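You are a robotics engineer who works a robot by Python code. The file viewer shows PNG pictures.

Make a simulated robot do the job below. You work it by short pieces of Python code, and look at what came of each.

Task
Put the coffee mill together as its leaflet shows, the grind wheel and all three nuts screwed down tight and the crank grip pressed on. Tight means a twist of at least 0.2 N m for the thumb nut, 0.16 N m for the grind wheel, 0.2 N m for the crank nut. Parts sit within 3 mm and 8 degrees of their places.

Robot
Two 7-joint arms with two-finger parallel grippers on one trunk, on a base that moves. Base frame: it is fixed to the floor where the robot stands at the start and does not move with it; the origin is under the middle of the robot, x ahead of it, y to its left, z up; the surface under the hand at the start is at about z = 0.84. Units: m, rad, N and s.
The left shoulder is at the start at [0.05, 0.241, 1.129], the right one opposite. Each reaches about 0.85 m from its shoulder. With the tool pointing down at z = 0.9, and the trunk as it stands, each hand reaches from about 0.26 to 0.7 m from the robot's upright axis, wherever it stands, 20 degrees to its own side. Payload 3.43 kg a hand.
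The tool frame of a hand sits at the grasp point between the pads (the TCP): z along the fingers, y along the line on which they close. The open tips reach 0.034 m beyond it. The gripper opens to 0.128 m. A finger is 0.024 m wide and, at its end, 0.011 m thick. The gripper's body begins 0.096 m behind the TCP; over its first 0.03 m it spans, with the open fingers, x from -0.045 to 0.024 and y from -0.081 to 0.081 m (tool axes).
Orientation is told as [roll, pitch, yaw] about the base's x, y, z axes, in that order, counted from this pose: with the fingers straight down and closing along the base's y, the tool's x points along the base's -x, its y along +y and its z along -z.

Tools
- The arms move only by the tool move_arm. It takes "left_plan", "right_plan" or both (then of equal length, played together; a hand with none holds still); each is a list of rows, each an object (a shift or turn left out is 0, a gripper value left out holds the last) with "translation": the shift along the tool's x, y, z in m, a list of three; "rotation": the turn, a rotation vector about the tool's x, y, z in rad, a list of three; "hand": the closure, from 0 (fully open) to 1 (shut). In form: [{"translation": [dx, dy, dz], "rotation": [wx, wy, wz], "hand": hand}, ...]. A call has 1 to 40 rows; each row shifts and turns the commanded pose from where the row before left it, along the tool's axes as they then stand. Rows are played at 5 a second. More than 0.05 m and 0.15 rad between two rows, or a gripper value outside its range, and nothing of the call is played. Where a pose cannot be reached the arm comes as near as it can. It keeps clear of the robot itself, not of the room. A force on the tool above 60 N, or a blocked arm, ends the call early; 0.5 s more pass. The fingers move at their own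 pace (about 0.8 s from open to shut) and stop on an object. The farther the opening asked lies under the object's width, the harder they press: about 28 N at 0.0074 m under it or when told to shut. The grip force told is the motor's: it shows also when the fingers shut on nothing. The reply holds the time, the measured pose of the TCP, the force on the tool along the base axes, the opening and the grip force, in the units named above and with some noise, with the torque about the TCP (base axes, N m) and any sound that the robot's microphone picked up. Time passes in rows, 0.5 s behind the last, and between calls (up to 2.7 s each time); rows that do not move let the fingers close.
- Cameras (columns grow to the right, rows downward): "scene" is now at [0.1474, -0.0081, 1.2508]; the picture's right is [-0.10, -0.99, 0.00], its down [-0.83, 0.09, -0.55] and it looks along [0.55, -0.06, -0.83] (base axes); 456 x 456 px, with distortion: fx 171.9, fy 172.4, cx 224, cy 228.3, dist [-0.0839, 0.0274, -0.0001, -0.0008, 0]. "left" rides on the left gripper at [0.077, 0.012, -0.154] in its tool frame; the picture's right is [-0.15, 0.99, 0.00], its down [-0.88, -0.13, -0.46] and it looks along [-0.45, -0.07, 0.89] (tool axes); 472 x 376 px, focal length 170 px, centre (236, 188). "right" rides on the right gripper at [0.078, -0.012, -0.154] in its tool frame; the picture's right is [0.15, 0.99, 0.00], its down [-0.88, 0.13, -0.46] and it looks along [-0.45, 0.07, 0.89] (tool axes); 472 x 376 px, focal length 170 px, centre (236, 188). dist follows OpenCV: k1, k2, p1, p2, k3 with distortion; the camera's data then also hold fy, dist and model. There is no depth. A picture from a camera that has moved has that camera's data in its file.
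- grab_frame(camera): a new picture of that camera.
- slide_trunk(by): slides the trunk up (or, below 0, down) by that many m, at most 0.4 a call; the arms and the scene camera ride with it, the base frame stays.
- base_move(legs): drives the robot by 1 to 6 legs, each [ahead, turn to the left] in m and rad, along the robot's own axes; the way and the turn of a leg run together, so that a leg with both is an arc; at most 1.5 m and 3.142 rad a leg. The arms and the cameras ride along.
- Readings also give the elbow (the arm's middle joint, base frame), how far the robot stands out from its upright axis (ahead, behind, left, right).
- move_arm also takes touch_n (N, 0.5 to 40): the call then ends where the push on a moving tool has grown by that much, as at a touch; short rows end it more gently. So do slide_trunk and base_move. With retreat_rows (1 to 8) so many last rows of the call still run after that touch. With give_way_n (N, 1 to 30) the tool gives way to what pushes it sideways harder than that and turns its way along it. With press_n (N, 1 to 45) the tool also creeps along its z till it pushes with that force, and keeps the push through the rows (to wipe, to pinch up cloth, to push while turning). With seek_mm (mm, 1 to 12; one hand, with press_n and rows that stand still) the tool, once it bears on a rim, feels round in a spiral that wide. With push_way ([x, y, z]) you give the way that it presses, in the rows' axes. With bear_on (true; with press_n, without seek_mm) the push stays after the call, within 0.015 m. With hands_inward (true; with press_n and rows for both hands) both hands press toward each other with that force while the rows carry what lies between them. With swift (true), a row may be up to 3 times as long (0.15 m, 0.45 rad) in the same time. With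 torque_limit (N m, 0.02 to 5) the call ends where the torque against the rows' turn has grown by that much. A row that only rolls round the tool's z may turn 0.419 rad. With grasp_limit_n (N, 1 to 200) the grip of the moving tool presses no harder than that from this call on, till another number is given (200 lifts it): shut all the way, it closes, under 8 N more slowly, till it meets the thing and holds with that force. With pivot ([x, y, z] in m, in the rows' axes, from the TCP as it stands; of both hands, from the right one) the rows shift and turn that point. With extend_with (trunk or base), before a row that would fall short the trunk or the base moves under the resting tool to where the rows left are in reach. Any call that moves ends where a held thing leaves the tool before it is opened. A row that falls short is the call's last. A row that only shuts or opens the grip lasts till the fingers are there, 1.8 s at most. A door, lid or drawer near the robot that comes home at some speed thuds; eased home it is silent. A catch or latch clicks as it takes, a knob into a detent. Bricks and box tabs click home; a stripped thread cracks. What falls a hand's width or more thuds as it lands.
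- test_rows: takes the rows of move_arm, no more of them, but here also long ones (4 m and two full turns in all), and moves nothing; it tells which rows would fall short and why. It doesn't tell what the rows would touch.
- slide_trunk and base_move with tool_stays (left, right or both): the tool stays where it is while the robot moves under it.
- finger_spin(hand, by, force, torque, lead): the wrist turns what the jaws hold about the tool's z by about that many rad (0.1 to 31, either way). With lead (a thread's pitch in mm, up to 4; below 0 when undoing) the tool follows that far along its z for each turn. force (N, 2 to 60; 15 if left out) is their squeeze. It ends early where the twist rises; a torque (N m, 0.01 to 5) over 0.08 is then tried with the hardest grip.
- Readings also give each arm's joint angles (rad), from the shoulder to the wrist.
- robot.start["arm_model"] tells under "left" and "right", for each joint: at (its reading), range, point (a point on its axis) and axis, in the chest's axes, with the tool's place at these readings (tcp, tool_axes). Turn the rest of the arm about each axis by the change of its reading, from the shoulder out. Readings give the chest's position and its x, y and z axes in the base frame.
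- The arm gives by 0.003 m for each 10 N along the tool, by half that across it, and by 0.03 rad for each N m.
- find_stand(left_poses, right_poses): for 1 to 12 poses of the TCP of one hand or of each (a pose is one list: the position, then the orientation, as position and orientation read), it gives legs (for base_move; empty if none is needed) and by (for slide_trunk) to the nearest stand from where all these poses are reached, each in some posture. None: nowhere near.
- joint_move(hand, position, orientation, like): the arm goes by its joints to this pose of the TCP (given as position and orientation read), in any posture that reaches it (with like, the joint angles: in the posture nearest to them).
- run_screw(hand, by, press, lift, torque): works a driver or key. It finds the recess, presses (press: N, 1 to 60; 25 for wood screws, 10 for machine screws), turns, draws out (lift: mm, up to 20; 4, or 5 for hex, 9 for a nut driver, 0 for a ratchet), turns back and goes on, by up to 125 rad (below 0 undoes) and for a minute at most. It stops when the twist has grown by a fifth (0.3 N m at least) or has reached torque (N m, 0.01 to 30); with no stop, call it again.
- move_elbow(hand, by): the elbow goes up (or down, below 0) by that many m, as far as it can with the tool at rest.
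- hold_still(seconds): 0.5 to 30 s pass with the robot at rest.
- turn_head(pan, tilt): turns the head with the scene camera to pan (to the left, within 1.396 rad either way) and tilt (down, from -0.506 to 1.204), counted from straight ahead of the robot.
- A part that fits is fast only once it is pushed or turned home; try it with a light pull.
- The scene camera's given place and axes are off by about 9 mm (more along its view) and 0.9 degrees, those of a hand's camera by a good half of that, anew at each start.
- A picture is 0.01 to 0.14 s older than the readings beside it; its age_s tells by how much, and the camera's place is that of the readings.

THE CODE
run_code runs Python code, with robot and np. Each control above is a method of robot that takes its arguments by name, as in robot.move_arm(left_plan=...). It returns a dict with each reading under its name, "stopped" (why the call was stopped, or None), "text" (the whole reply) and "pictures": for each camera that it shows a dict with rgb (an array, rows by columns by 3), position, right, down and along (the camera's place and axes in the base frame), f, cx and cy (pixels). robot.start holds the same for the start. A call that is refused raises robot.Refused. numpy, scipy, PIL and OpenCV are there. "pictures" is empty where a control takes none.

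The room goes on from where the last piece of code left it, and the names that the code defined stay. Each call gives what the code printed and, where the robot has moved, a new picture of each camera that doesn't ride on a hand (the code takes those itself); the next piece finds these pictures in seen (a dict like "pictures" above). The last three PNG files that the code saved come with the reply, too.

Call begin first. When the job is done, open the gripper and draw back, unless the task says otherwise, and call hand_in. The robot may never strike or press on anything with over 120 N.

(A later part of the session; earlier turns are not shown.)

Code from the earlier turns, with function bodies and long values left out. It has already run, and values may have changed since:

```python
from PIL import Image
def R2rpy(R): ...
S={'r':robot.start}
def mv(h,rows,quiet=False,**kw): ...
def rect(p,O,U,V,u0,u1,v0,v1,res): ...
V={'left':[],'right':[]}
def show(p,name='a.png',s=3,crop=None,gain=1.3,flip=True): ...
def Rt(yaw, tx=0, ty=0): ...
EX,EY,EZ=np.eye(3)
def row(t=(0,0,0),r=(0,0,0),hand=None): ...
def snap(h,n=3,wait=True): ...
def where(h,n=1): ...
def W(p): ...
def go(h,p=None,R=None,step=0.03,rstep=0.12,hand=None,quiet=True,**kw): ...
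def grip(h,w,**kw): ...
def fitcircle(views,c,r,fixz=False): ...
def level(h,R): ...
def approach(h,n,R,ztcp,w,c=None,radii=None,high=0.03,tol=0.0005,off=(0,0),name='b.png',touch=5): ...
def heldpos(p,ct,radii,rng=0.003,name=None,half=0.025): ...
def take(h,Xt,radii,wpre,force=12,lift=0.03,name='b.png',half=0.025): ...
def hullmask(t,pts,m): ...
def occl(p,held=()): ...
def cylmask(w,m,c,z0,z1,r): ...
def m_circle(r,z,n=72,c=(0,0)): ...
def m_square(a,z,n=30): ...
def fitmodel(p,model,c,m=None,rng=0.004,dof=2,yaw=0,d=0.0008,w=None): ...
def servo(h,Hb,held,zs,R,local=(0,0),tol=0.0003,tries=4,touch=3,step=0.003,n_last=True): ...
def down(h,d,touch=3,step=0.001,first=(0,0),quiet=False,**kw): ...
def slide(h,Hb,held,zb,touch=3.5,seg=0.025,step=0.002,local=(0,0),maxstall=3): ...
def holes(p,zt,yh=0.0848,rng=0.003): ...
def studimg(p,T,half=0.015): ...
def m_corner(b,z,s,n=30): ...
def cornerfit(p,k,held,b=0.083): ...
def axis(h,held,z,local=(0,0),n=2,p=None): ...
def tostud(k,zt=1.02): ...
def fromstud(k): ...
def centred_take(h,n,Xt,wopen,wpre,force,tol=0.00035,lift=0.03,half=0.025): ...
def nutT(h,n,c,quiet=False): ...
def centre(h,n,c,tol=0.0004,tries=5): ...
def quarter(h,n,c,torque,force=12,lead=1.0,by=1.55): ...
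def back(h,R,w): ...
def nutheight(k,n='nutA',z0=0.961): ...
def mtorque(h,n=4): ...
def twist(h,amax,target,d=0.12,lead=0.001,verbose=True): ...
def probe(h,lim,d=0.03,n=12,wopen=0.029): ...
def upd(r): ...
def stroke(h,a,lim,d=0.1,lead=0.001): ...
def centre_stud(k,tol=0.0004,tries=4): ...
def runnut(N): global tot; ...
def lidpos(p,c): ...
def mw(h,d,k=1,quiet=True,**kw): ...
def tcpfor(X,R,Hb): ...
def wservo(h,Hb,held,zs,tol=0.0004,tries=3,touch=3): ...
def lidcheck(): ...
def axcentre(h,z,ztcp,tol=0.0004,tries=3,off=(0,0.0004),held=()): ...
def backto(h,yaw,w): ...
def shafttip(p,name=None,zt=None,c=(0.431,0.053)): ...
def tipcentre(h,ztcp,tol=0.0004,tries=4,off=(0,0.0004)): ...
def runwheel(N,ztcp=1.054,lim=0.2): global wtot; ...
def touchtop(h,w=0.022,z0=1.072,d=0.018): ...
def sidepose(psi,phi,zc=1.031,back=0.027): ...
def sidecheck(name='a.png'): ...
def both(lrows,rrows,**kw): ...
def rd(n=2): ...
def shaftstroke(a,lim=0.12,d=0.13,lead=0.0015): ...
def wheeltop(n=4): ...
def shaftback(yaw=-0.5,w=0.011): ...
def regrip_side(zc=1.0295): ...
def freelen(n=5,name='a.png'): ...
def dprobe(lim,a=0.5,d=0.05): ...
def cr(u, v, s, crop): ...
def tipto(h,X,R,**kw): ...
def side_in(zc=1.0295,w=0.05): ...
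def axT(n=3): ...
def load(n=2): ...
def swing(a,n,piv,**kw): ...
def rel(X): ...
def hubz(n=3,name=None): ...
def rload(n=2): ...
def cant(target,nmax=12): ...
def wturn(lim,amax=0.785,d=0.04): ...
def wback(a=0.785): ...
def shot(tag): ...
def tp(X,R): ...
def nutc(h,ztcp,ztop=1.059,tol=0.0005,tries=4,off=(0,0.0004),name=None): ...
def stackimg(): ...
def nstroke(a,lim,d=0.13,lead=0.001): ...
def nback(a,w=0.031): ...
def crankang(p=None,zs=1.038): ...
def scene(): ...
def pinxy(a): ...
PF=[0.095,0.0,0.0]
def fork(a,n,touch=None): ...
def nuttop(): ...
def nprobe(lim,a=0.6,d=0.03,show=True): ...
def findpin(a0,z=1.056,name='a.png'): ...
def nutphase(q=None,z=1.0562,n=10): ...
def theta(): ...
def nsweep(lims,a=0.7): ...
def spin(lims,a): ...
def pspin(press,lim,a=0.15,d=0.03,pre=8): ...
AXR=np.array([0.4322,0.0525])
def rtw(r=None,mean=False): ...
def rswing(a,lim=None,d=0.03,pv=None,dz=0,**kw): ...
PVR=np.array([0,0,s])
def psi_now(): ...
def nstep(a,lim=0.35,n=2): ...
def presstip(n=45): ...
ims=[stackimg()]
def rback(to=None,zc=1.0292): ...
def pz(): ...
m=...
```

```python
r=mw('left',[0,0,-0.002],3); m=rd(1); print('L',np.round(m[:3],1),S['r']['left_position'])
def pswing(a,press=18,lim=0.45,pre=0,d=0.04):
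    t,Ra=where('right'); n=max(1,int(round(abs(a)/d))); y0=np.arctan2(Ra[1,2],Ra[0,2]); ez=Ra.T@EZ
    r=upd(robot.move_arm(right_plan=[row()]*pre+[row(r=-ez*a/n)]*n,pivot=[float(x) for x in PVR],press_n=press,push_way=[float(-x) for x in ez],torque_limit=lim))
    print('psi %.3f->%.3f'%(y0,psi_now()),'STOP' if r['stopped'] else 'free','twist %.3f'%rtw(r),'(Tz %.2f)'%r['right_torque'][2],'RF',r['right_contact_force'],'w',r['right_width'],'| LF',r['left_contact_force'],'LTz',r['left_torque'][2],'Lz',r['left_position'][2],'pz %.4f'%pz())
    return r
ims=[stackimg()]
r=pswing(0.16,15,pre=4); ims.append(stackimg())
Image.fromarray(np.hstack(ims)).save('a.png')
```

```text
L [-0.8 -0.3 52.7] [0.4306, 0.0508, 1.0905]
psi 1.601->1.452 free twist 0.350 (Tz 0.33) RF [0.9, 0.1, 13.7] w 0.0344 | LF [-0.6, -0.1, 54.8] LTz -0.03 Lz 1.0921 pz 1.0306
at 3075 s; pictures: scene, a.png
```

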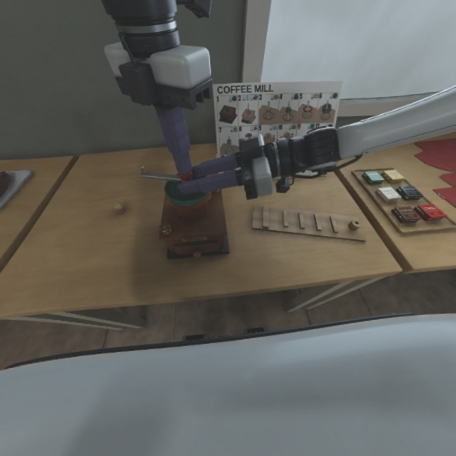

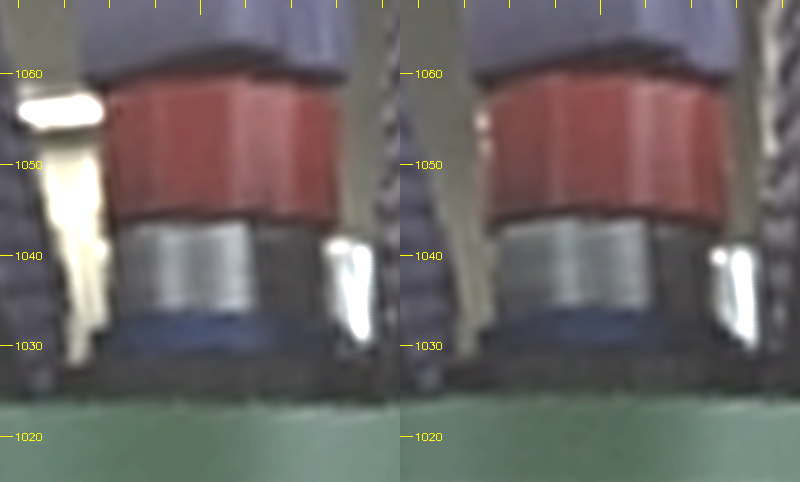

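```python
ims=[ims[-1]]
for k in range(3):
    r=pswing(0.16,10,pre=1,lim=0.42); ims.append(stackimg())
    if r['stopped']: break
Image.fromarray(np.hstack(ims)).save('a.png')
```

```text
psi 1.451->1.289 free twist 0.114 (Tz 0.11) RF [-0.2, -1.3, 9.5] w 0.0344 | LF [-0.9, 0.0, 54.1] LTz -0.07 Lz 1.092 pz 1.0310
psi 1.284->1.130 free twist 0.161 (Tz 0.15) RF [0.6, 0.1, 9.0] w 0.0344 | LF [-2.9, 1.1, 53.4] LTz -0.08 Lz 1.092 pz 1.0312
psi 1.128->0.969 free twist 0.201 (Tz 0.19) RF [0.0, -0.9, 9.4] w 0.0344 | LF [-2.0, 1.4, 54.7] LTz -0.08 Lz 1.092 pz 1.0308
at 3081 s; pictures: scene, a.png
```

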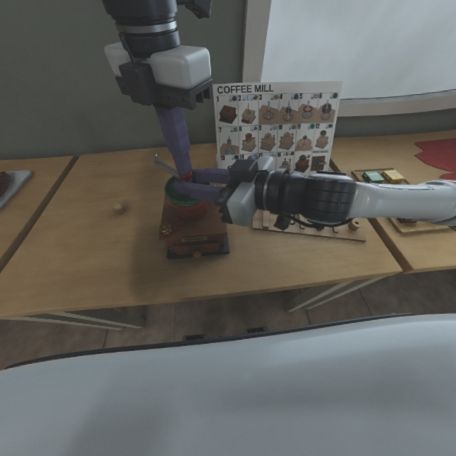

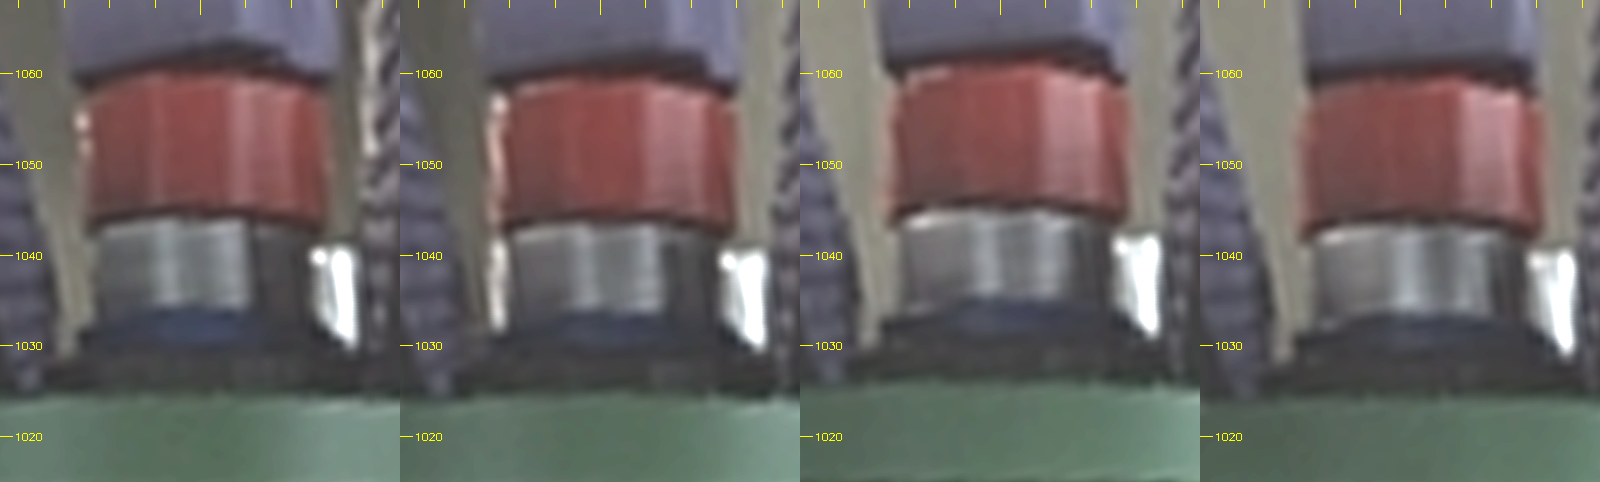

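```python
rback(psi_now()+np.pi/4,1.032)
ims=[stackimg()]
def regr():
    m=rd(1)
    if m[8]>3: mw('right',[0,0,min(0.007,m[8]*0.0003)],1)
    grip('right',0.041,quiet=True); z=pz()
    if abs(z-1.032)>0.001: mw('right',[0,0,1.032-z],1)
    grip('right',0.0,quiet=True); m=rd(2); print('   zero Tz %.3f'%m[11],'w',S['r']['right_width'],'L',np.round(m[:3],1)); return m
m=rd(2); print('zero',m[11])
for lim in (0.2,0.24,0.28):
    r=pswing(0.28,15,pre=6,lim=lim); ims.append(stackimg()); regr()
Image.fromarray(np.hstack(ims)).save('a.png')
```

```text
regrip psi 1.751 pivot [ 432.9   55.2 1031.7] w 0.0345 RF [-2.0, 0.2, -0.8] Tz 0.06 LF [1.2, 1.8, 54.5]
zero 0.055
psi 1.751->1.749 STOP twist 0.018 (Tz 0.15) RF [-6.3, -0.4, 2.4] w 0.0345 | LF [1.4, 0.0, 4.4] LTz 0.01 Lz 1.0929 pz 1.0321
   zero Tz -0.055 w 0.0345 L [-2.3  0.6  7.8]
psi 1.740->1.462 free twist 0.087 (Tz 0.03) RF [2.4, -1.4, 14.7] w 0.0345 | LF [-2.7, 1.5, 6.3] LTz 0.02 Lz 1.0919 pz 1.0318
   zero Tz -0.020 w 0.0346 L [-0.5  0.1  7.5]
psi 1.464->1.187 free twist 0.099 (Tz 0.05) RF [1.6, -2.1, 14.6] w 0.0344 | LF [-1.1, 2.1, 7.0] LTz -0.02 Lz 1.0915 pz 1.0312
   zero Tz 0.005 w 0.0346 L [-0.2  0.6  7.8]
at 3114 s; pictures: scene, a.png
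```

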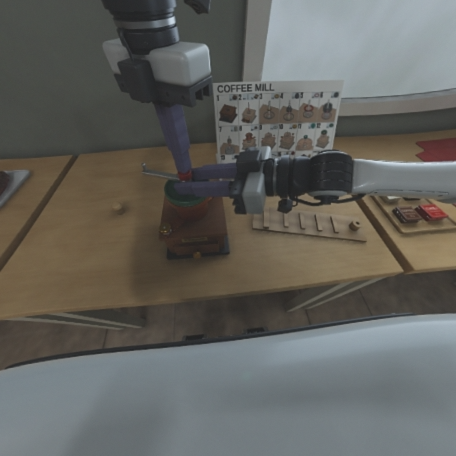

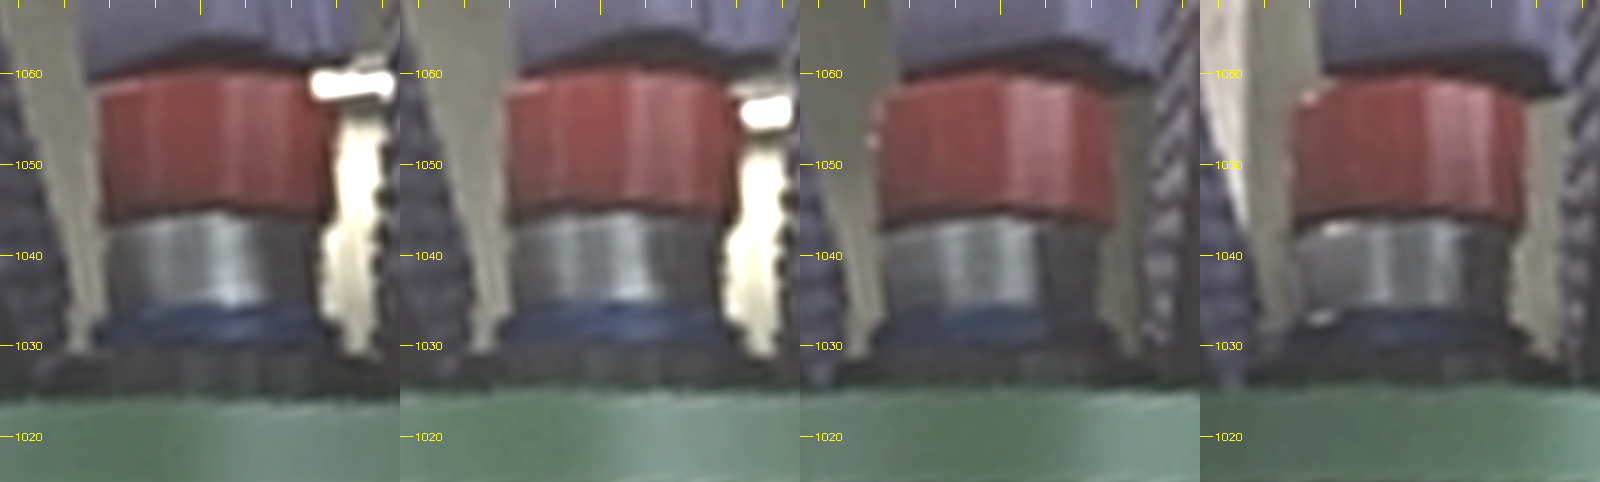

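```python
mw('left',[0,0,0.014],3); grip('left',0.031,quiet=True); grip('right',0.046,quiet=True)
p,X=nutc('left',1.104,ztop=1.057,off=(0,0)); AXR=X[:2].copy(); print('AXR',AXR)
presstip(45)
rback(psi_now()+np.pi/4 if psi_now()<1.0 else psi_now(),1.032)
def prepress(n=22):
    t,Ra=where('right'); ez=Ra.T@EZ
    r=upd(robot.move_arm(right_plan=[row()]*8,press_n=n,push_way=[float(-x) for x in ez])); m=rd(2)
    print('   base: Tz %.3f twist %.3f'%(m[11],m[11]+np.cross(np.r_[np.array(S['r']['right_position'][:2])-AXR,0],m[6:9])[2]),'RF',np.round(m[6:9],1),'LF',np.round(m[:3],1),'pz %.4f'%pz()); return m
m=prepress(20)
r,tu=rswing(0.3,0.2)
Image.fromarray(stackimg()).save('a.png'); print(pz())
```

```text
nut err [-0.31  0.16 -0.2 ] world [ 431.4   53.2 1057. ] tcp [ 430.6   54.1 1103.8]
AXR [0.4314 0.0532]
  nut err [-0.35  0.11 -0.3 ] world [ 431.4   53.2 1057. ] tcp [ 430.6   54.  1103.7]
tips at 1.0576 STOP
LF [-0.5, 1.2, 46.0] [0.431, 0.0525, 1.092]
   regrip psi 1.179 pivot [ 432.7   52.3 1030.6] w 0.0344 RF [0.9, 0.8, 0.4] Tz -0.04 LF [-0.2, 0.4, 45.3]
   base: Tz 0.020 twist 0.071 RF [ 1.6 -1.6 19.5] LF [-1.3  2.1 44.6] pz 1.0307
psi 1.182->1.083 lim 0.2 STOP twist -0.067 (Tz -0.10) RF [0.5, -1.9, 1.2] w 0.0344 | LF [-1.2, 1.3, 43.8] LTz 0.09 Lz 1.0912
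1.0303382917408295
at 3139 s; pictures: scene, a.png
```

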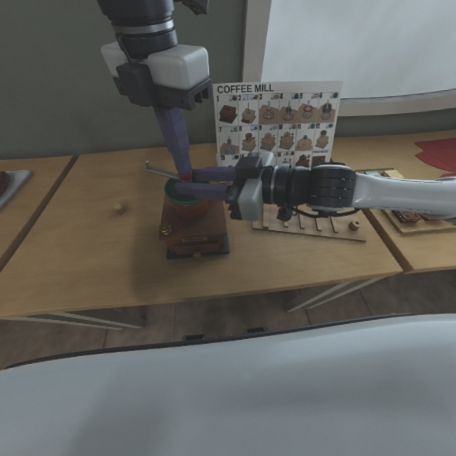

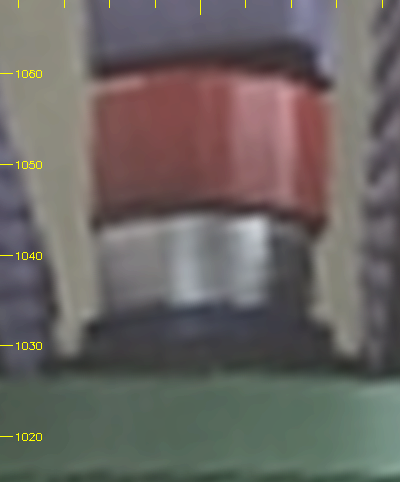

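```python
ims=[]
regr(); m=prepress(22); ims.append(stackimg())
r,tu=rswing(psi_now()-0.8,0.27); ims.append(stackimg())
rback(psi_now()+np.pi/4 if psi_now()<0.9 else psi_now(),1.032)
m=prepress(22); ims.append(stackimg())
r,tu=rswing(psi_now()-0.8,0.27); ims.append(stackimg()); print(pz())
Image.fromarray(np.hstack(ims)).save('a.png')
```

```text
zero Tz -0.030 w 0.0344 L [-1.4  1.  44.7]
   base: Tz -0.065 twist 0.008 RF [ 2.5 -1.6 21.4] LF [-2.7  1.5 43.6] pz 1.0328
psi 1.086->0.803 lim 0.27 free twist 0.164 (Tz 0.11) RF [2.7, -0.2, 18.8] w 0.0344 | LF [-3.2, 1.4, 44.1] LTz -0.06 Lz 1.0917
   regrip psi 1.588 pivot [ 431.9   52.5 1031.2] w 0.0345 RF [1.5, 0.1, 0.0] Tz 0.04 LF [-0.6, -0.1, 43.6]
   base: Tz 0.020 twist 0.031 RF [ 0.4 -0.6 21.7] LF [-0.4 -0.1 43.6] pz 1.0303
psi 1.588->0.807 lim 0.27 free twist 0.153 (Tz 0.12) RF [1.7, -0.2, 16.7] w 0.0341 | LF [-1.9, 1.7, 44.0] LTz -0.07 Lz 1.0923
1.0302356678594535
at 3171 s; pictures: scene, a.png
```

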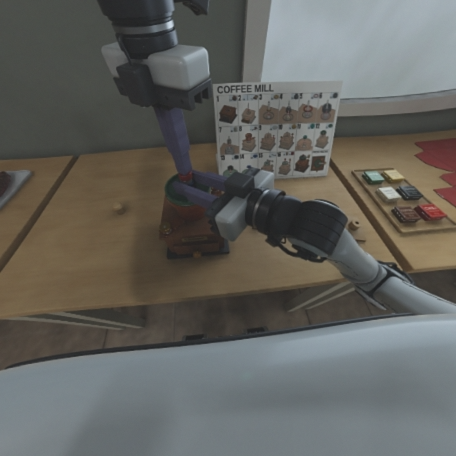

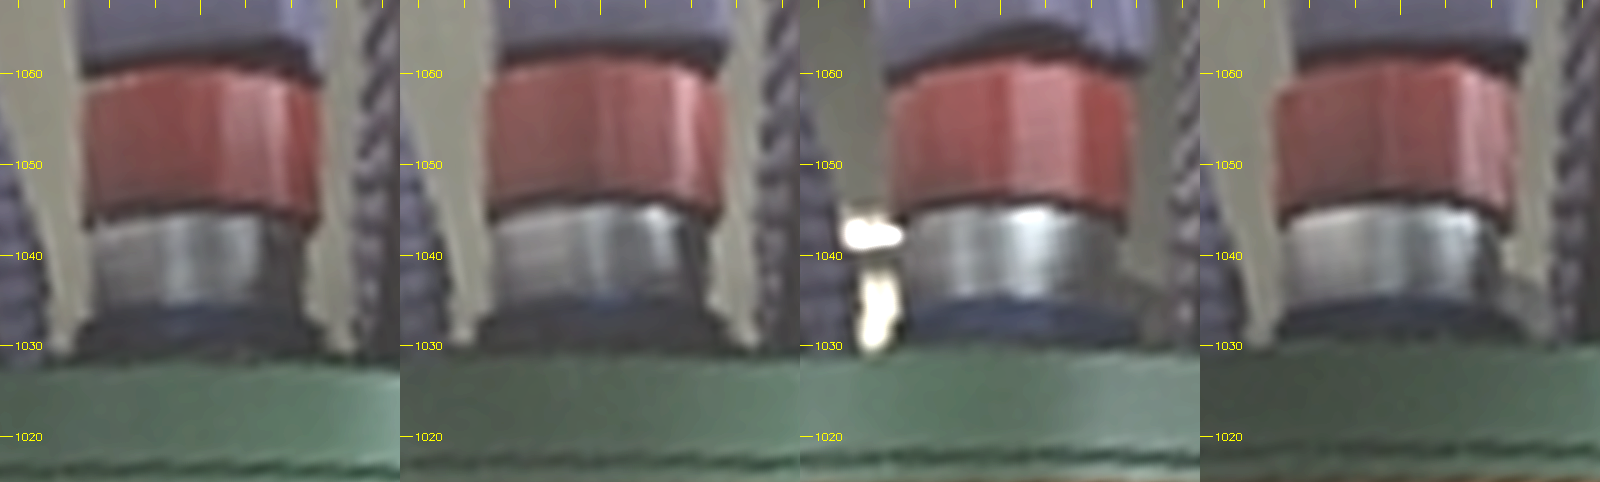

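```python
m=rd(1); mw('right',[0,0,m[8]*0.00033],2); m=rd(1); print(np.round(m,1))
mw('left',[0,0,0.030],8); m=rd(1); print(np.round(m,1),S['r']['left_position'],S['r']['right_orientation'],S['r']['right_elbow'])
r,tu=rswing(psi_now()-1.2,0.15)
grip('right',0.046,quiet=True); mv('right',[row()]*2,quiet=True)
t,Ra=where('right'); ps=np.arctan2(Ra[1,2],Ra[0,2]); print('ps',ps,R2rpy(Ra),'pz',pz())
Rn=Rt(ps,0,-(np.pi/2-0.3)); go('right',np.r_[AXR+[0.0006,-0.0005],1.0295]-0.0235*Rn[:,2],Rn,step=0.002,rstep=0.02,touch_n=4)
print(where('right')[0],S['r']['right_orientation'],pz())
Image.fromarray(stackimg()).save('a.png')
grip('left',0.031,quiet=True); show(snap('left',2),'c.png',2)
```

```text
[-1.4  1.7 43.8  0.   0.1 -0.1  2.5  1.6  8.5  0.5 -0.1  0. ]
[-0.  -0.2 -0.3 -0.   0.  -0.  -0.9  1.5 10.9  0.3 -0.   0. ] [0.433, 0.0526, 1.0975] [-0.122, -1.344, 0.93] [0.217, -0.3523, 0.892]
psi 0.804->1.190 lim 0.15 free twist -0.033 (Tz 0.01) RF [-1.2, 2.1, 11.5] w 0.0342 | LF [0.1, -0.5, -0.1] LTz -0.02 Lz 1.0972
ps 1.1872624222618986 [-0.0966 -1.3217  1.2869] pz 1.0313100173636434
right t 3182.8 p [0.4251, 0.0316, 1.0309] o [-0.003, -1.289, 1.196] F [0.6, 0.2, 1.5] T [0.1, 0.0, 0.01] w 0.046 g 0.0 stop stopped in row 3 (right hand): the force on the tool changed by as much as was asked; the commanded pose now lies on the row's line, as far along as the tool got
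   > right joints allow a turn about the tool's z of: [6.283, -1.047]
   > stopped in row 3 (right hand): the force on the tool changed by as much as was asked; the commanded pose now lies on the row's line, as far along as the tool got
[0.4252 0.0318 1.0315] [-0.003, -1.289, 1.196] 1.0247956266174705
at 3185 s; pictures: scene, a.png, c.png
```

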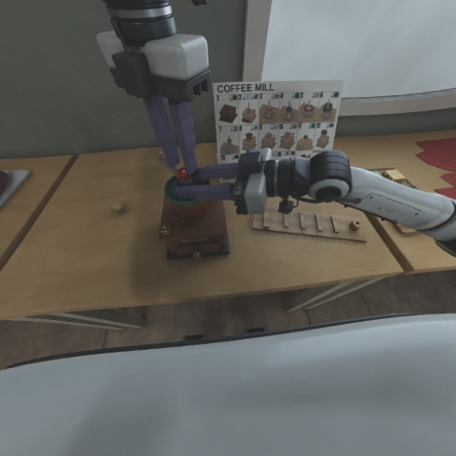

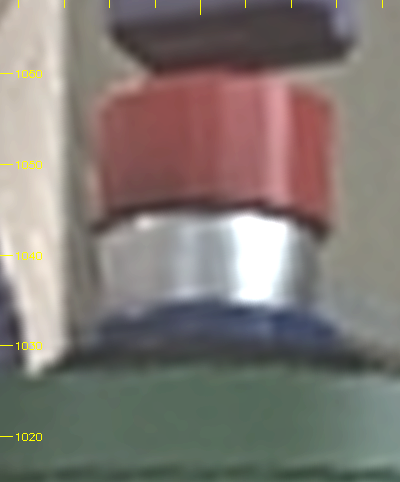

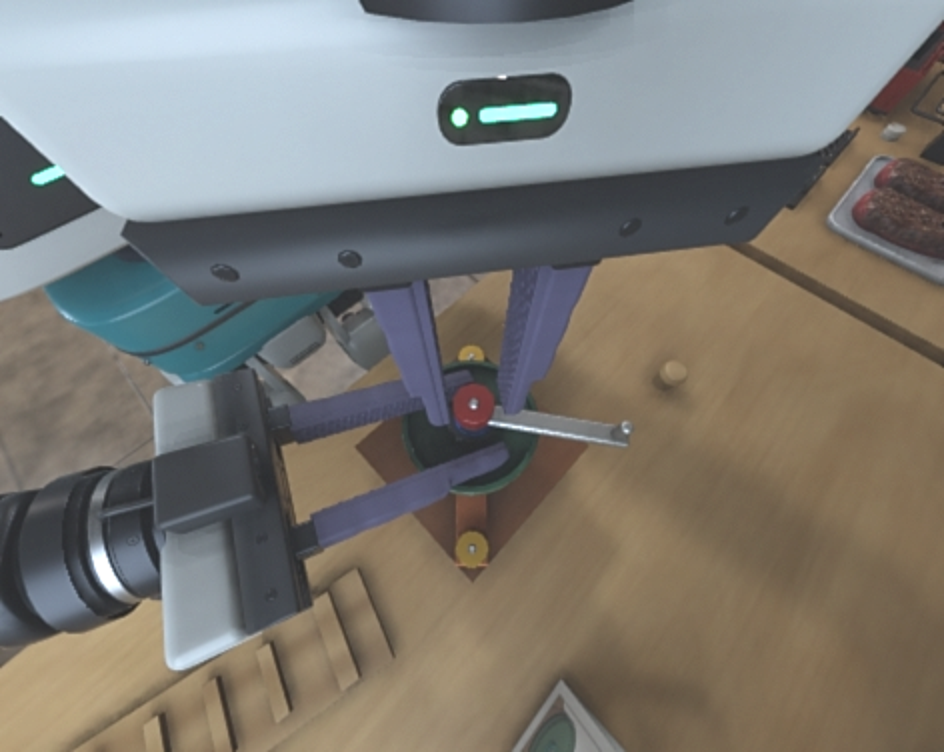

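```python
print(S['r']['right_elbow'],S['r']['right_joint angles'])
mw('right',[0,0,0.009],3); grip('right',0.056,quiet=True); print(pz())
r=upd(robot.move_elbow(hand='right',by=0.12)); print(r['right_elbow'],r['right_joint angles'],r['stopped'],r['right_contact_force'],r['right_position'],r['right_orientation'])
```

```text
[0.2468, -0.4567, 1.028] [1.042, 0.827, -1.112, 2.248, -2.026, 0.545, -2.93]
1.0318486923491144
[0.2616, -0.4687, 1.1421] [1.649, 0.878, -1.758, 2.253, -2.454, 0.234, -2.271] None [0.9, 0.0, 0.9] [0.4256, 0.0303, 1.0383] [-0.023, -1.289, 1.215]
at 3188 s; pictures: scene
```

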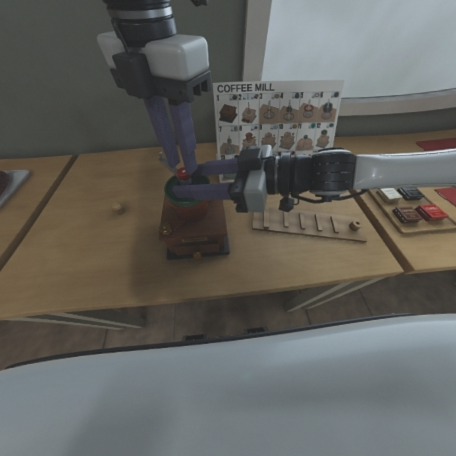

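```python
t,Ra=where('right'); ps=np.arctan2(Ra[1,2],Ra[0,2]); Rn=Rt(ps,0,-(np.pi/2-0.3))
go('right',np.r_[AXR+[0.0006,-0.0005],1.030]-0.0235*Rn[:,2],Rn,step=0.002,rstep=0.02,touch_n=4)
regrip_side(1.0298)
m=rd(2); print(np.round(m[6:],2))
go('left',[0.432,0.053,1.098],Rt(4.45),step=0.01,rstep=0.14)
p,X=nutc('left',1.0835,ztop=1.057)
r=grip('left',0.0,quiet=True); m=rd(2); print('w',r['left_width'],np.round(m,2))
Image.fromarray(stackimg()).save('a.png')
```

```text
wheel dia 37.3 world [ 431.4   52.5 1026. ] tool [ 4.3 -1.4 23.8]
wheel dia 37.3 world [ 433.1   51.9 1026. ] tool [ 4.8 -0.6 23.1]
  centre line at the axis z 1.0308 s 0.0225
  right width 0.0345 [0.7, -0.5, 0.4]
[ 0.1  -0.22 -0.04  0.    0.01 -0.02]
  nut err [ 0.13  0.11 -0.39] world [ 433.2   54.2 1057. ] tcp [ 432.6   54.2 1083.1]
w 0.0248 [-0.02  0.16 -0.17  0.   -0.02  0.02 -0.02  0.08  0.36 -0.02 -0.02 -0.03]
at 3204 s; pictures: scene, a.png
```

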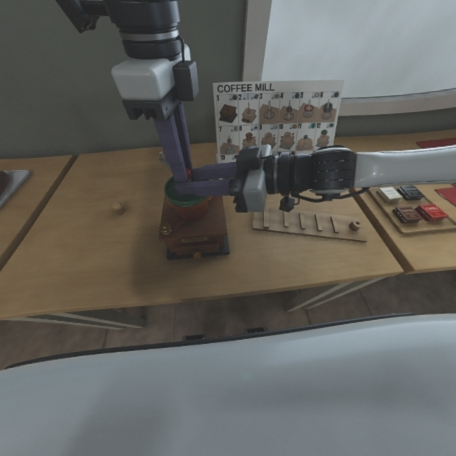

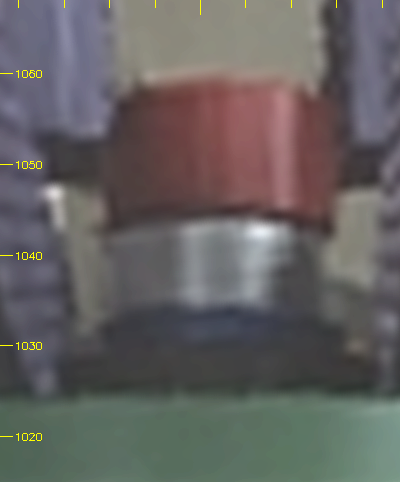

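```python
NT=0
for i in range(10):
    r,tu=nprobe(0.13,0.3,d=0.05); NT+=tu; m=rd(1); print('      total %.2f  later Tz %.2f'%(NT,m[5]))
    if r['stopped']: break
print(S['r']['left_orientation'])
Image.fromarray(stackimg()).save('a.png')
```

```text
limit 0.13 turned 0.298 of 0.30 free end Tz L 0.02 R -0.01 w 0.0244 0.0345 Fz -1.6 0.6 []
      total 0.30  later Tz 0.01
limit 0.13 turned 0.298 of 0.30 free end Tz L 0.05 R 0.01 w 0.0243 0.0345 Fz -1.6 0.0 []
      total 0.60  later Tz 0.00
limit 0.13 turned 0.308 of 0.30 free end Tz L -0.02 R -0.06 w 0.0243 0.0345 Fz -1.7 0.4 []
      total 0.90  later Tz 0.05
limit 0.13 turned 0.295 of 0.30 free end Tz L 0.04 R -0.01 w 0.0243 0.0345 Fz -0.3 0.5 []
      total 1.20  later Tz 0.02
limit 0.13 turned 0.305 of 0.30 free end Tz L 0.04 R -0.01 w 0.0243 0.0345 Fz -0.8 -0.3 []
      total 1.50  later Tz 0.01
limit 0.13 turned 0.292 of 0.30 free end Tz L 0.06 R -0.07 w 0.0243 0.0345 Fz -0.6 0.6 []
      total 1.80  later Tz 0.04
limit 0.13 turned 0.296 of 0.30 free end Tz L 0.07 R -0.05 w 0.0243 0.0345 Fz -2.0 2.6 []
      total 2.09  later Tz 0.04
limit 0.13 turned 0.296 of 0.30 free end Tz L 0.1 R -0.12 w 0.0243 0.0345 Fz -2.1 1.1 []
      total 2.39  later Tz 0.03
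limit 0.13 turned 0.295 of 0.30 free end Tz L 0.15 R -0.11 w 0.0243 0.0345 Fz -2.1 1.7 []
      total 2.68  later Tz 0.05
limit 0.13 turned 0.302 of 0.30 free end Tz L 0.11 R -0.05 w 0.0243 0.0345 Fz -2.0 0.6 []
      total 2.99  later Tz 0.08
[-0.004, 0.001, 1.46]
at 3225 s; pictures: scene, a.png
```

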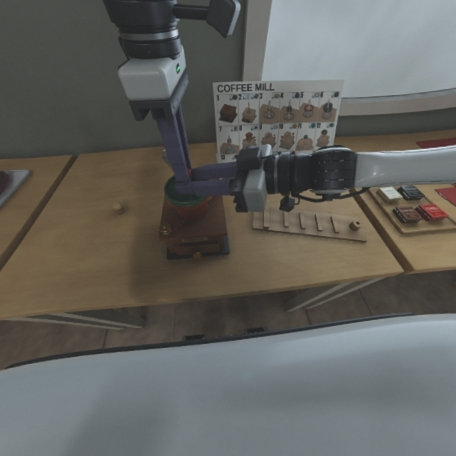

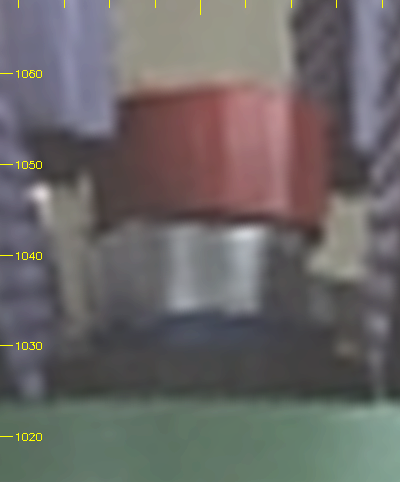

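```python
grip('left',0.031,quiet=True); mv('left',[row()]*2,quiet=True)
mv('left',[row(r=[0,0,-2.513/8])]*8,quiet=True)
t,Ra=where('right'); ez=Ra.T@EZ
r=upd(robot.move_arm(right_plan=[row()]*8,press_n=20,push_way=[float(-x) for x in ez],bear_on=True)); m=rd(1); print(np.round(m[6:],2),pz())
p,X=nutc('left',1.0835,ztop=1.0562)
r=grip('left',0.0,quiet=True); m=rd(2); print('w',r['left_width'],np.round(m,2),pz())
for i in range(8):
    r,tu=nprobe(0.24,0.3,d=0.05); NT+=tu; m=rd(1); print('      total %.2f  later Tz %.2f'%(NT,m[5]))
    if r['stopped'] or r['left_torque'][2]>0.25: break
print(S['r']['left_orientation'],pz(),S['r']['right_elbow'])
Image.fromarray(stackimg()).save('a.png')
```

```text
[-0.19 -0.82 19.51  0.36 -0.15 -0.01] 1.029088284821691
  nut err [ 0.26  0.21 -0.5 ] world [ 430.2   53.  1056.2] tcp [ 429.5   53.2 1083. ]
w 0.0248 [ 0.02 -0.03 -0.06  0.   -0.02 -0.02  0.01 -0.2  19.01  0.37 -0.18 -0.02] 1.0290529134718545
limit 0.24 turned 0.289 of 0.30 free end Tz L 0.1 R -0.07 w 0.0242 0.0342 Fz 0.3 20.2 []
      total 3.27  later Tz 0.11
limit 0.24 turned 0.303 of 0.30 free end Tz L 0.16 R -0.17 w 0.0242 0.0343 Fz -0.2 20.3 []
      total 3.58  later Tz 0.09
limit 0.24 turned 0.293 of 0.30 free end Tz L 0.15 R -0.12 w 0.0242 0.0343 Fz 0.5 19.9 []
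      total 3.87  later Tz 0.07
limit 0.24 turned 0.297 of 0.30 free end Tz L 0.19 R -0.17 w 0.0242 0.0343 Fz 0.3 19.9 []
      total 4.17  later Tz 0.14
limit 0.24 turned 0.303 of 0.30 free end Tz L 0.16 R -0.16 w 0.0242 0.0343 Fz 0.2 19.8 []
      total 4.47  later Tz 0.17
limit 0.24 turned 0.292 of 0.30 free end Tz L 0.23 R -0.13 w 0.0242 0.0343 Fz -0.3 19.9 []
      total 4.76  later Tz 0.15
limit 0.24 turned 0.295 of 0.30 free end Tz L 0.3 R -0.21 w 0.0242 0.0343 Fz 1.3 20.4 []
      total 5.06  later Tz 0.17
[-0.006, -0.001, 1.879] 1.0292059566996412 [0.2605, -0.4695, 1.1345]
at 3253 s; pictures: scene, a.png
```

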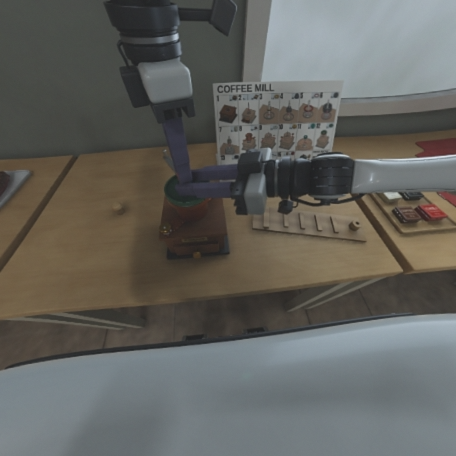

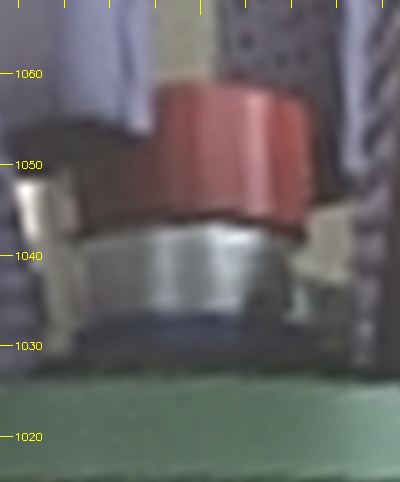

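```python
def nregrip():
    grip('left',0.031,quiet=True); mv('left',[row()]*2,quiet=True); r=grip('left',0.0,quiet=True); m=rd(3); print('   w',r['left_width'],'L',np.round(m[:6],2),'R',np.round(m[6:],2)); return m
for lim in (0.24,0.27,0.30):
    m=nregrip(); r,tu=nprobe(lim,0.6,d=0.04); NT+=tu; print('   total %.2f'%NT)
```

```text
w 0.0243 L [ 2.53 -0.37  0.08  0.01 -0.14  0.03] R [-2.24 -0.41 19.88  0.42 -0.12  0.04]
limit 0.24 turned 0.038 of 0.60 STOP end Tz L -0.1 R 0.09 w 0.0243 0.0343 Fz 0.8 20.7 []
   total 5.10
   w 0.0242 L [ 1.48  0.3   0.02  0.06 -0.07  0.01] R [-1.85 -0.64 19.57  0.49 -0.09  0.04]
limit 0.27 turned 0.057 of 0.60 STOP end Tz L -0.08 R 0.13 w 0.0242 0.0343 Fz 1.5 20.4 []
   total 5.15
   w 0.0243 L [ 0.39  0.92  1.14  0.05 -0.02  0.03] R [-1.19 -0.57 19.66  0.49 -0.06  0.03]
limit 0.30 turned 0.126 of 0.60 STOP end Tz L -0.01 R 0.02 w 0.0243 0.0343 Fz 1.3 18.6 []
   total 5.28
at 3268 s; pictures: scene
```

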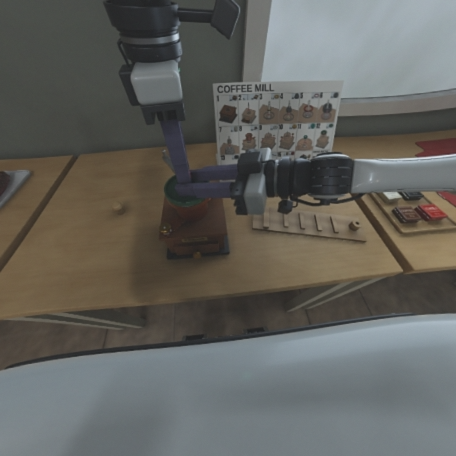

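```python
grip('left',0.031,quiet=True); mv('left',[row()]*2,quiet=True); mw('left',[0,0,0.021],4)
def unpress():
    for k in range(4):
        m=rd(1)
        if abs(m[8])<1.5: break
        mw('right',[0,0,m[8]*0.00035],2)
    print('   right unloaded',np.round(m[6:9],1),'pz %.4f'%pz())
unpress()
r,tu=rswing(psi_now()-1.6,0.15)
go('left',None,Rt(2.5),rstep=0.14)
grip('right',0.046,quiet=True); mv('right',[row()]*2,quiet=True)
p,X=nutc('left',1.104,ztop=1.0562,off=(0,0)); AXR=X[:2].copy(); print('AXR',AXR)
presstip(45)
rback(psi_now(),1.031)
m=prepress(20); print(S['r']['right_elbow'])
sc=[scene()]; ims=[stackimg()]; show(snap('left',2),'c.png',2)
```

```text
right unloaded [-0.7  2.2  1.7] pz 1.0289
psi 1.195->1.600 lim 0.15 free twist -0.008 (Tz -0.01) RF [0.0, 1.4, 2.6] w 0.0343 | LF [0.5, -0.3, 0.9] LTz -0.01 Lz 1.1032
  nut err [ 0.1  -0.53  0.19] world [ 432.7   54.  1056.2] tcp [ 432.5   53.6 1104.2]
AXR [0.4327 0.054 ]
  nut err [ 0.44 -0.46  0.19] world [ 432.9   53.7 1057. ] tcp [ 432.4   53.6 1104.2]
tips at 1.0580 STOP
LF [0.2, -0.5, 43.4] [0.4307, 0.0517, 1.0916]
   regrip psi 1.600 pivot [ 432.8   54.7 1030.5] w 0.0345 RF [-2.3, 1.3, -0.1] Tz 0.03 LF [1.7, -0.7, 43.7]
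   base: Tz 0.025 twist -0.050 RF [-3.1 -1.9 19.4] LF [ 2.5  0.6 44.3] pz 1.0310
[0.2861, -0.3997, 1.2511]
at 3303 s; pictures: scene, c.png
```

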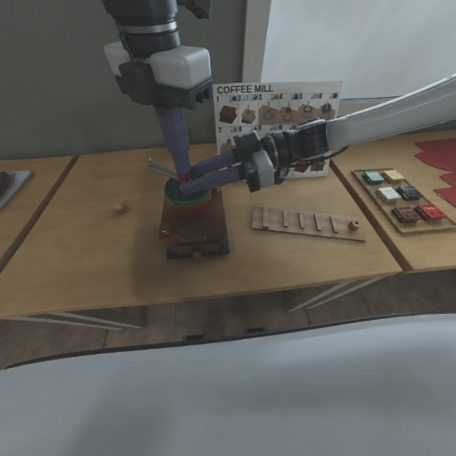

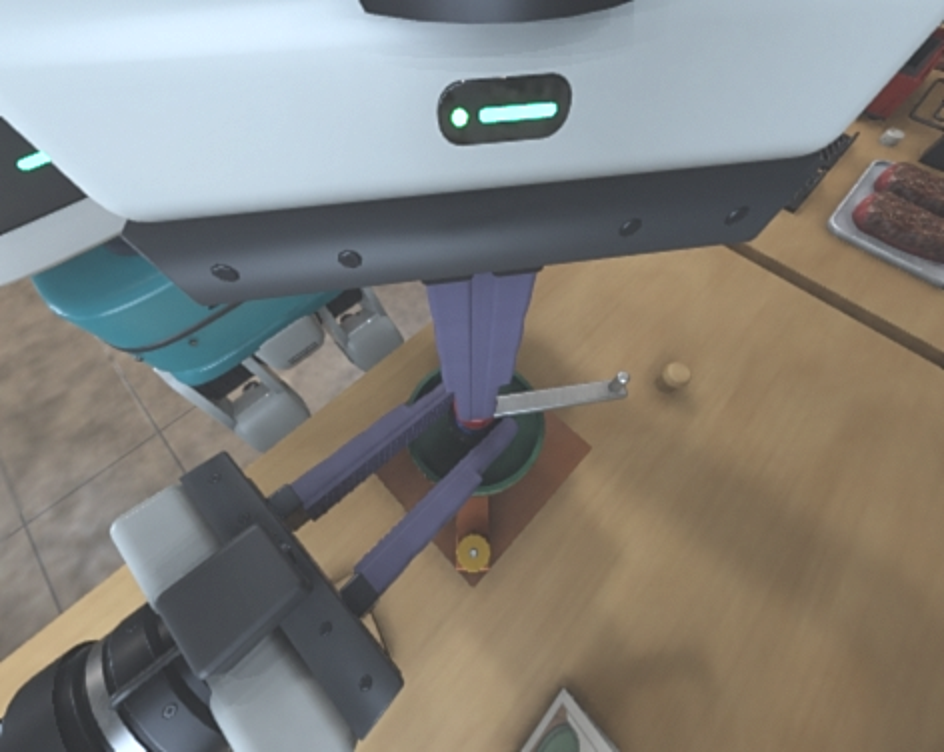

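```python
def armang(a0,q=None,rng=0.35):
    q=snap('left',2) if q is None else q; w=W(q); best=[]
    for a in np.arange(a0-rng,a0+rng,0.004):
        d=np.array([np.cos(a),np.sin(a),0]); l=np.cross(EZ,d)
        im=rect(w,np.r_[AXR,1.038],l,d,-0.012,0.012,0.052,0.085,0.001); sat=(im.max(2)-im.min(2))/(im.max(2)+5); pr=sat.mean(0)
        best.append((np.r_[pr[:3],pr[-3:]].mean()-pr[7:17].mean(),a))
    b=np.array(best); m=b[:,0].max(); sel=b[:,0]>m*0.9
    return (b[sel,1]*b[sel,0]).sum()/b[sel,0].sum(),m
ca,s_=armang(1.05); print('crank %.3f'%ca,s_,'rel %.3f'%(ca-psi_now()))
for k in range(5):
    r,tu=rswing(0.11,0.33,d=0.028); ca,s_=armang(ca-0.05); print('      crank %.3f'%ca,'rel %.3f'%(ca-psi_now()),round(s_,2),r['right_elbow'])
    if r['stopped']: break
show(V['left'][-1],'c.png',2)
```

```text
crank 0.960 0.27663342525925305 rel -0.644
psi 1.605->1.588 lim 0.33 STOP twist -0.166 (Tz -0.12) RF [-1.9, -0.4, -0.1] w 0.0345 | LF [1.1, 1.1, 44.4] LTz -0.02 Lz 1.0917
      crank 0.948 rel -0.642 0.27 [0.2852, -0.4061, 1.2493]
at 3304 s; pictures: scene, c.png
```

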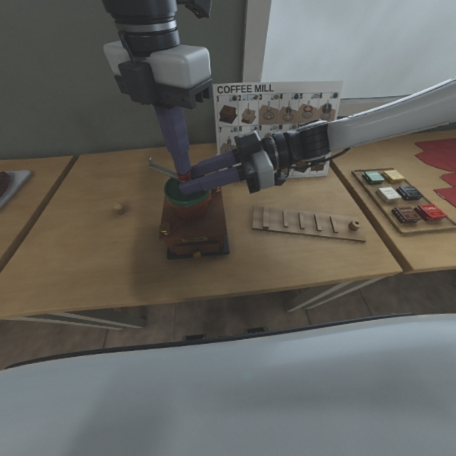

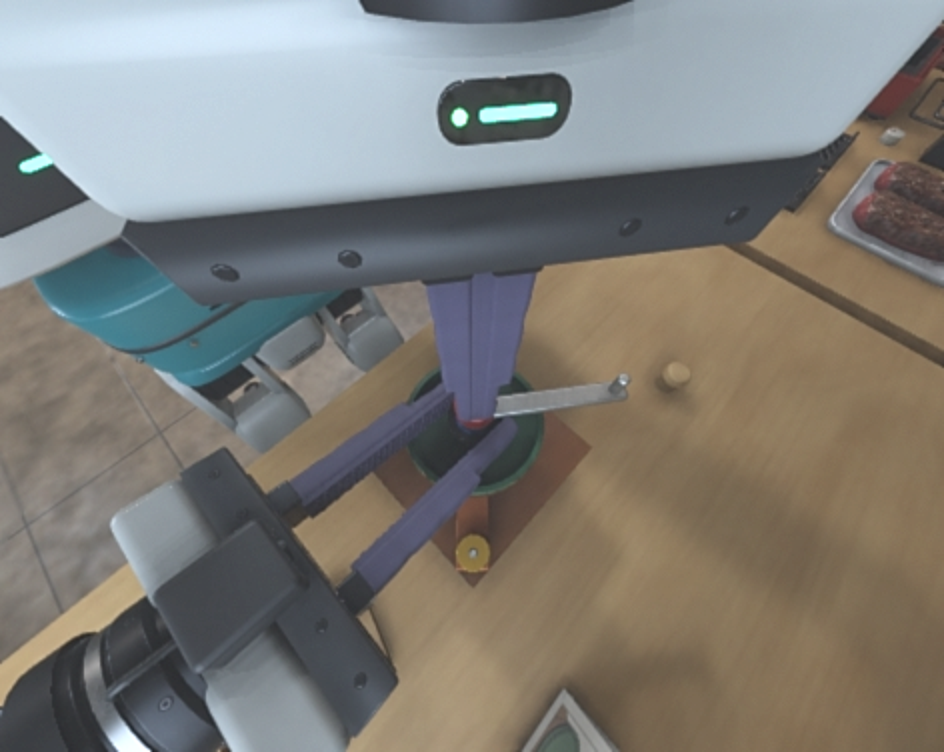

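```python
m=prepress(18)
for k in range(5):
    r,tu=rswing(0.11,0.5,d=0.028); ca,s_=armang(ca-0.08,rng=0.2); print('      crank %.3f'%ca,'rel %.3f'%(ca-psi_now()),round(s_,2),r['right_elbow'])
    if r['stopped']: break
show(V['left'][-1],'c.png',2)
```

```text
base: Tz -0.020 twist -0.063 RF [-1.9 -2.9 17.8] LF [ 1.3  1.4 44.4] pz 1.0308
psi 1.592->1.502 lim 0.5 free twist 0.428 (Tz 0.45) RF [-1.3, -2.8, 17.3] w 0.0341 | LF [0.8, 2.0, 44.7] LTz -0.13 Lz 1.0926
      crank 0.888 rel -0.614 0.27 [0.2772, -0.4228, 1.2374]
psi 1.501->1.388 lim 0.5 free twist 0.415 (Tz 0.40) RF [-0.2, -3.1, 14.6] w 0.0341 | LF [-0.3, 2.3, 45.4] LTz -0.15 Lz 1.0926
      crank 0.776 rel -0.612 0.27 [0.2704, -0.4412, 1.2131]
psi 1.387->1.273 lim 0.5 free twist 0.457 (Tz 0.41) RF [0.8, -3.0, 16.9] w 0.0341 | LF [-0.4, 1.3, 44.1] LTz -0.14 Lz 1.0926
      crank 0.666 rel -0.613 0.27 [0.2662, -0.4619, 1.1598]
psi 1.278->1.162 lim 0.5 free twist 0.333 (Tz 0.29) RF [0.0, -3.8, 17.5] w 0.0341 | LF [0.5, 2.9, 45.4] LTz -0.15 Lz 1.0926
      crank 0.554 rel -0.609 0.27 [0.2629, -0.4686, 1.1062]
psi 1.163->1.053 lim 0.5 free twist 0.395 (Tz 0.37) RF [-0.6, -2.9, 15.4] w 0.0341 | LF [0.6, 2.1, 44.9] LTz -0.17 Lz 1.0926
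      crank 0.442 rel -0.614 0.27 [0.2633, -0.4576, 1.0795]
at 3316 s; pictures: scene, c.png
```

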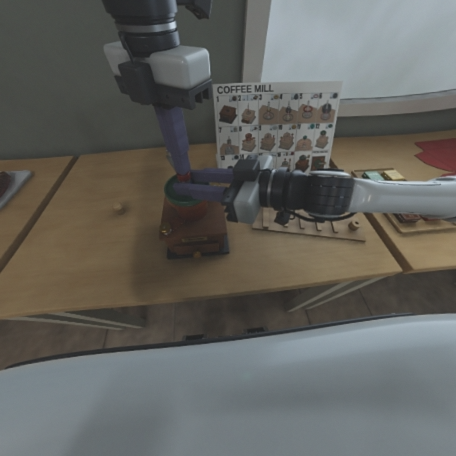

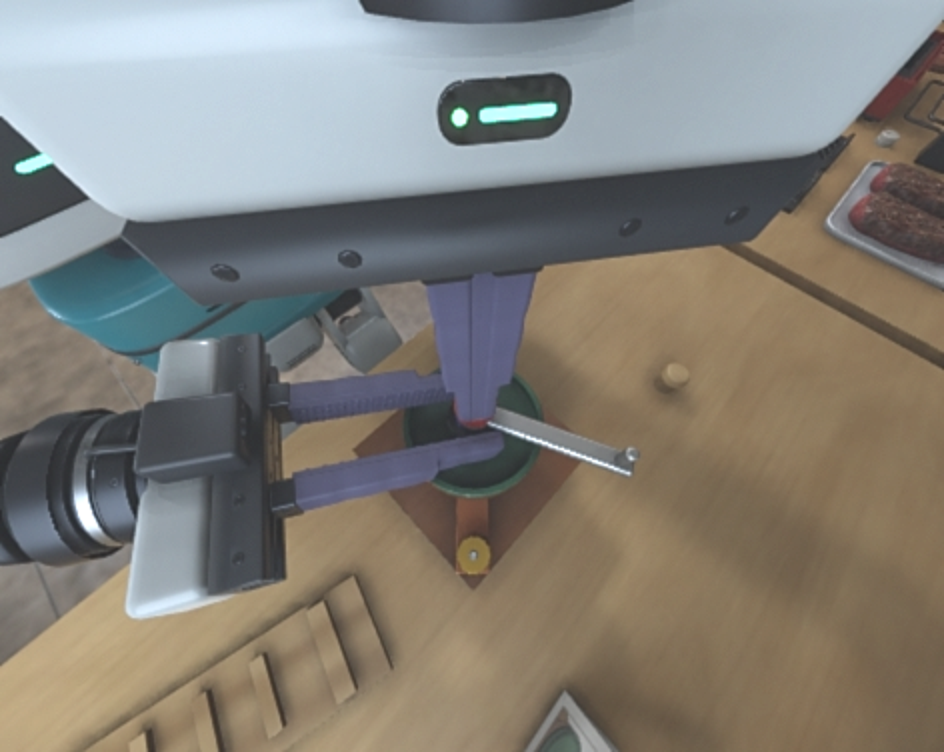

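```python
unpress()
mw('left',[0,0,0.027],7); m=rd(1); print(np.round(m,1),S['r']['left_position'])
unpress()
r,tu=rswing(psi_now()-1.35,0.15)
grip('left',0.031,quiet=True)
go('left',[0.432,0.053,1.10],Rt(2.8),step=0.01)
p,X=nutc('left',1.0835,ztop=1.0562)
for lim in (0.22,0.27):
    m=nregrip(); r,tu=nprobe(lim,0.5,d=0.04)
Image.fromarray(stackimg()).save('a.png')
```

```text
right unloaded [-0.4 -0.   2.1] pz 1.0293
[ 0.1 -0.1  0.3  0.  -0.   0.  -2.6  0.4  3.7  0.2  0.2  0.1] [0.4334, 0.0541, 1.0928]
   right unloaded [-3.5  0.5  0.1] pz 1.0296
psi 1.049->1.348 lim 0.15 free twist -0.041 (Tz 0.05) RF [-3.9, 0.8, 1.2] w 0.0341 | LF [1.0, -0.1, 1.4] LTz 0.02 Lz 1.0949
  nut err [ 0.    0.16 -0.76] world [ 434.1   53.3 1056.2] tcp [ 434.2   53.8 1082.7]
   w 0.0254 L [-0.97  0.99  2.08  0.06  0.02 -0.02] R [-3.19 -0.57  1.75  0.17  0.28  0.09]
limit 0.22 turned 0.181 of 0.50 STOP end Tz L -0.13 R 0.19 w 0.024 0.0341 Fz 0.4 1.2 []
   w 0.024 L [ 0.18  0.42 -0.08  0.02  0.    0.  ] R [-1.09 -0.26 -0.03  0.02  0.    0.02]
limit 0.27 turned 0.031 of 0.50 STOP end Tz L -0.15 R 0.16 w 0.024 0.0341 Fz -0.1 -0.6 []
at 3344 s; pictures: scene, a.png
```

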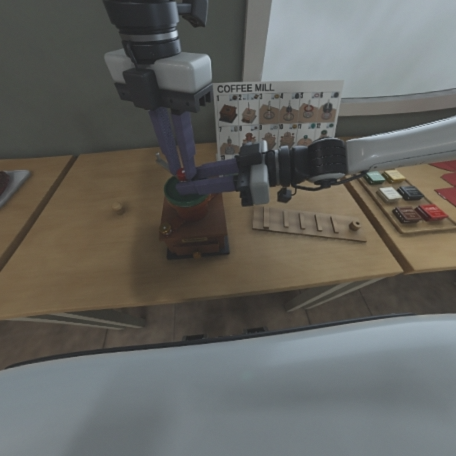

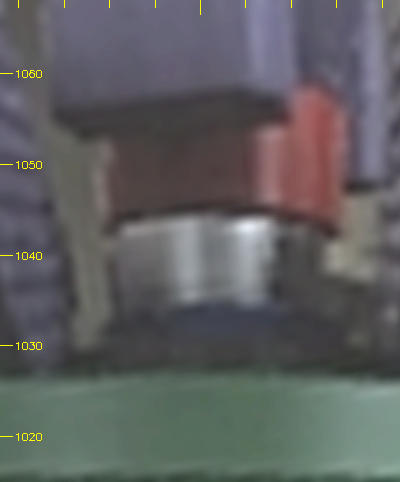

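```python
grip('left',0.031,quiet=True); mv('left',[row()]*2,quiet=True); mw('left',[0,0,0.03],4)
print(PF); AX=np.array([0.4322,0.0532]); AXR=AX.copy()
a=findpin(0.74)
show(V['left'][-1],'c.png',2)
```

```text
[0.095, 0.0, 0.0]
crank at 0.720 0.23018684923450256
at 3351 s; pictures: scene, a.png, c.png
```

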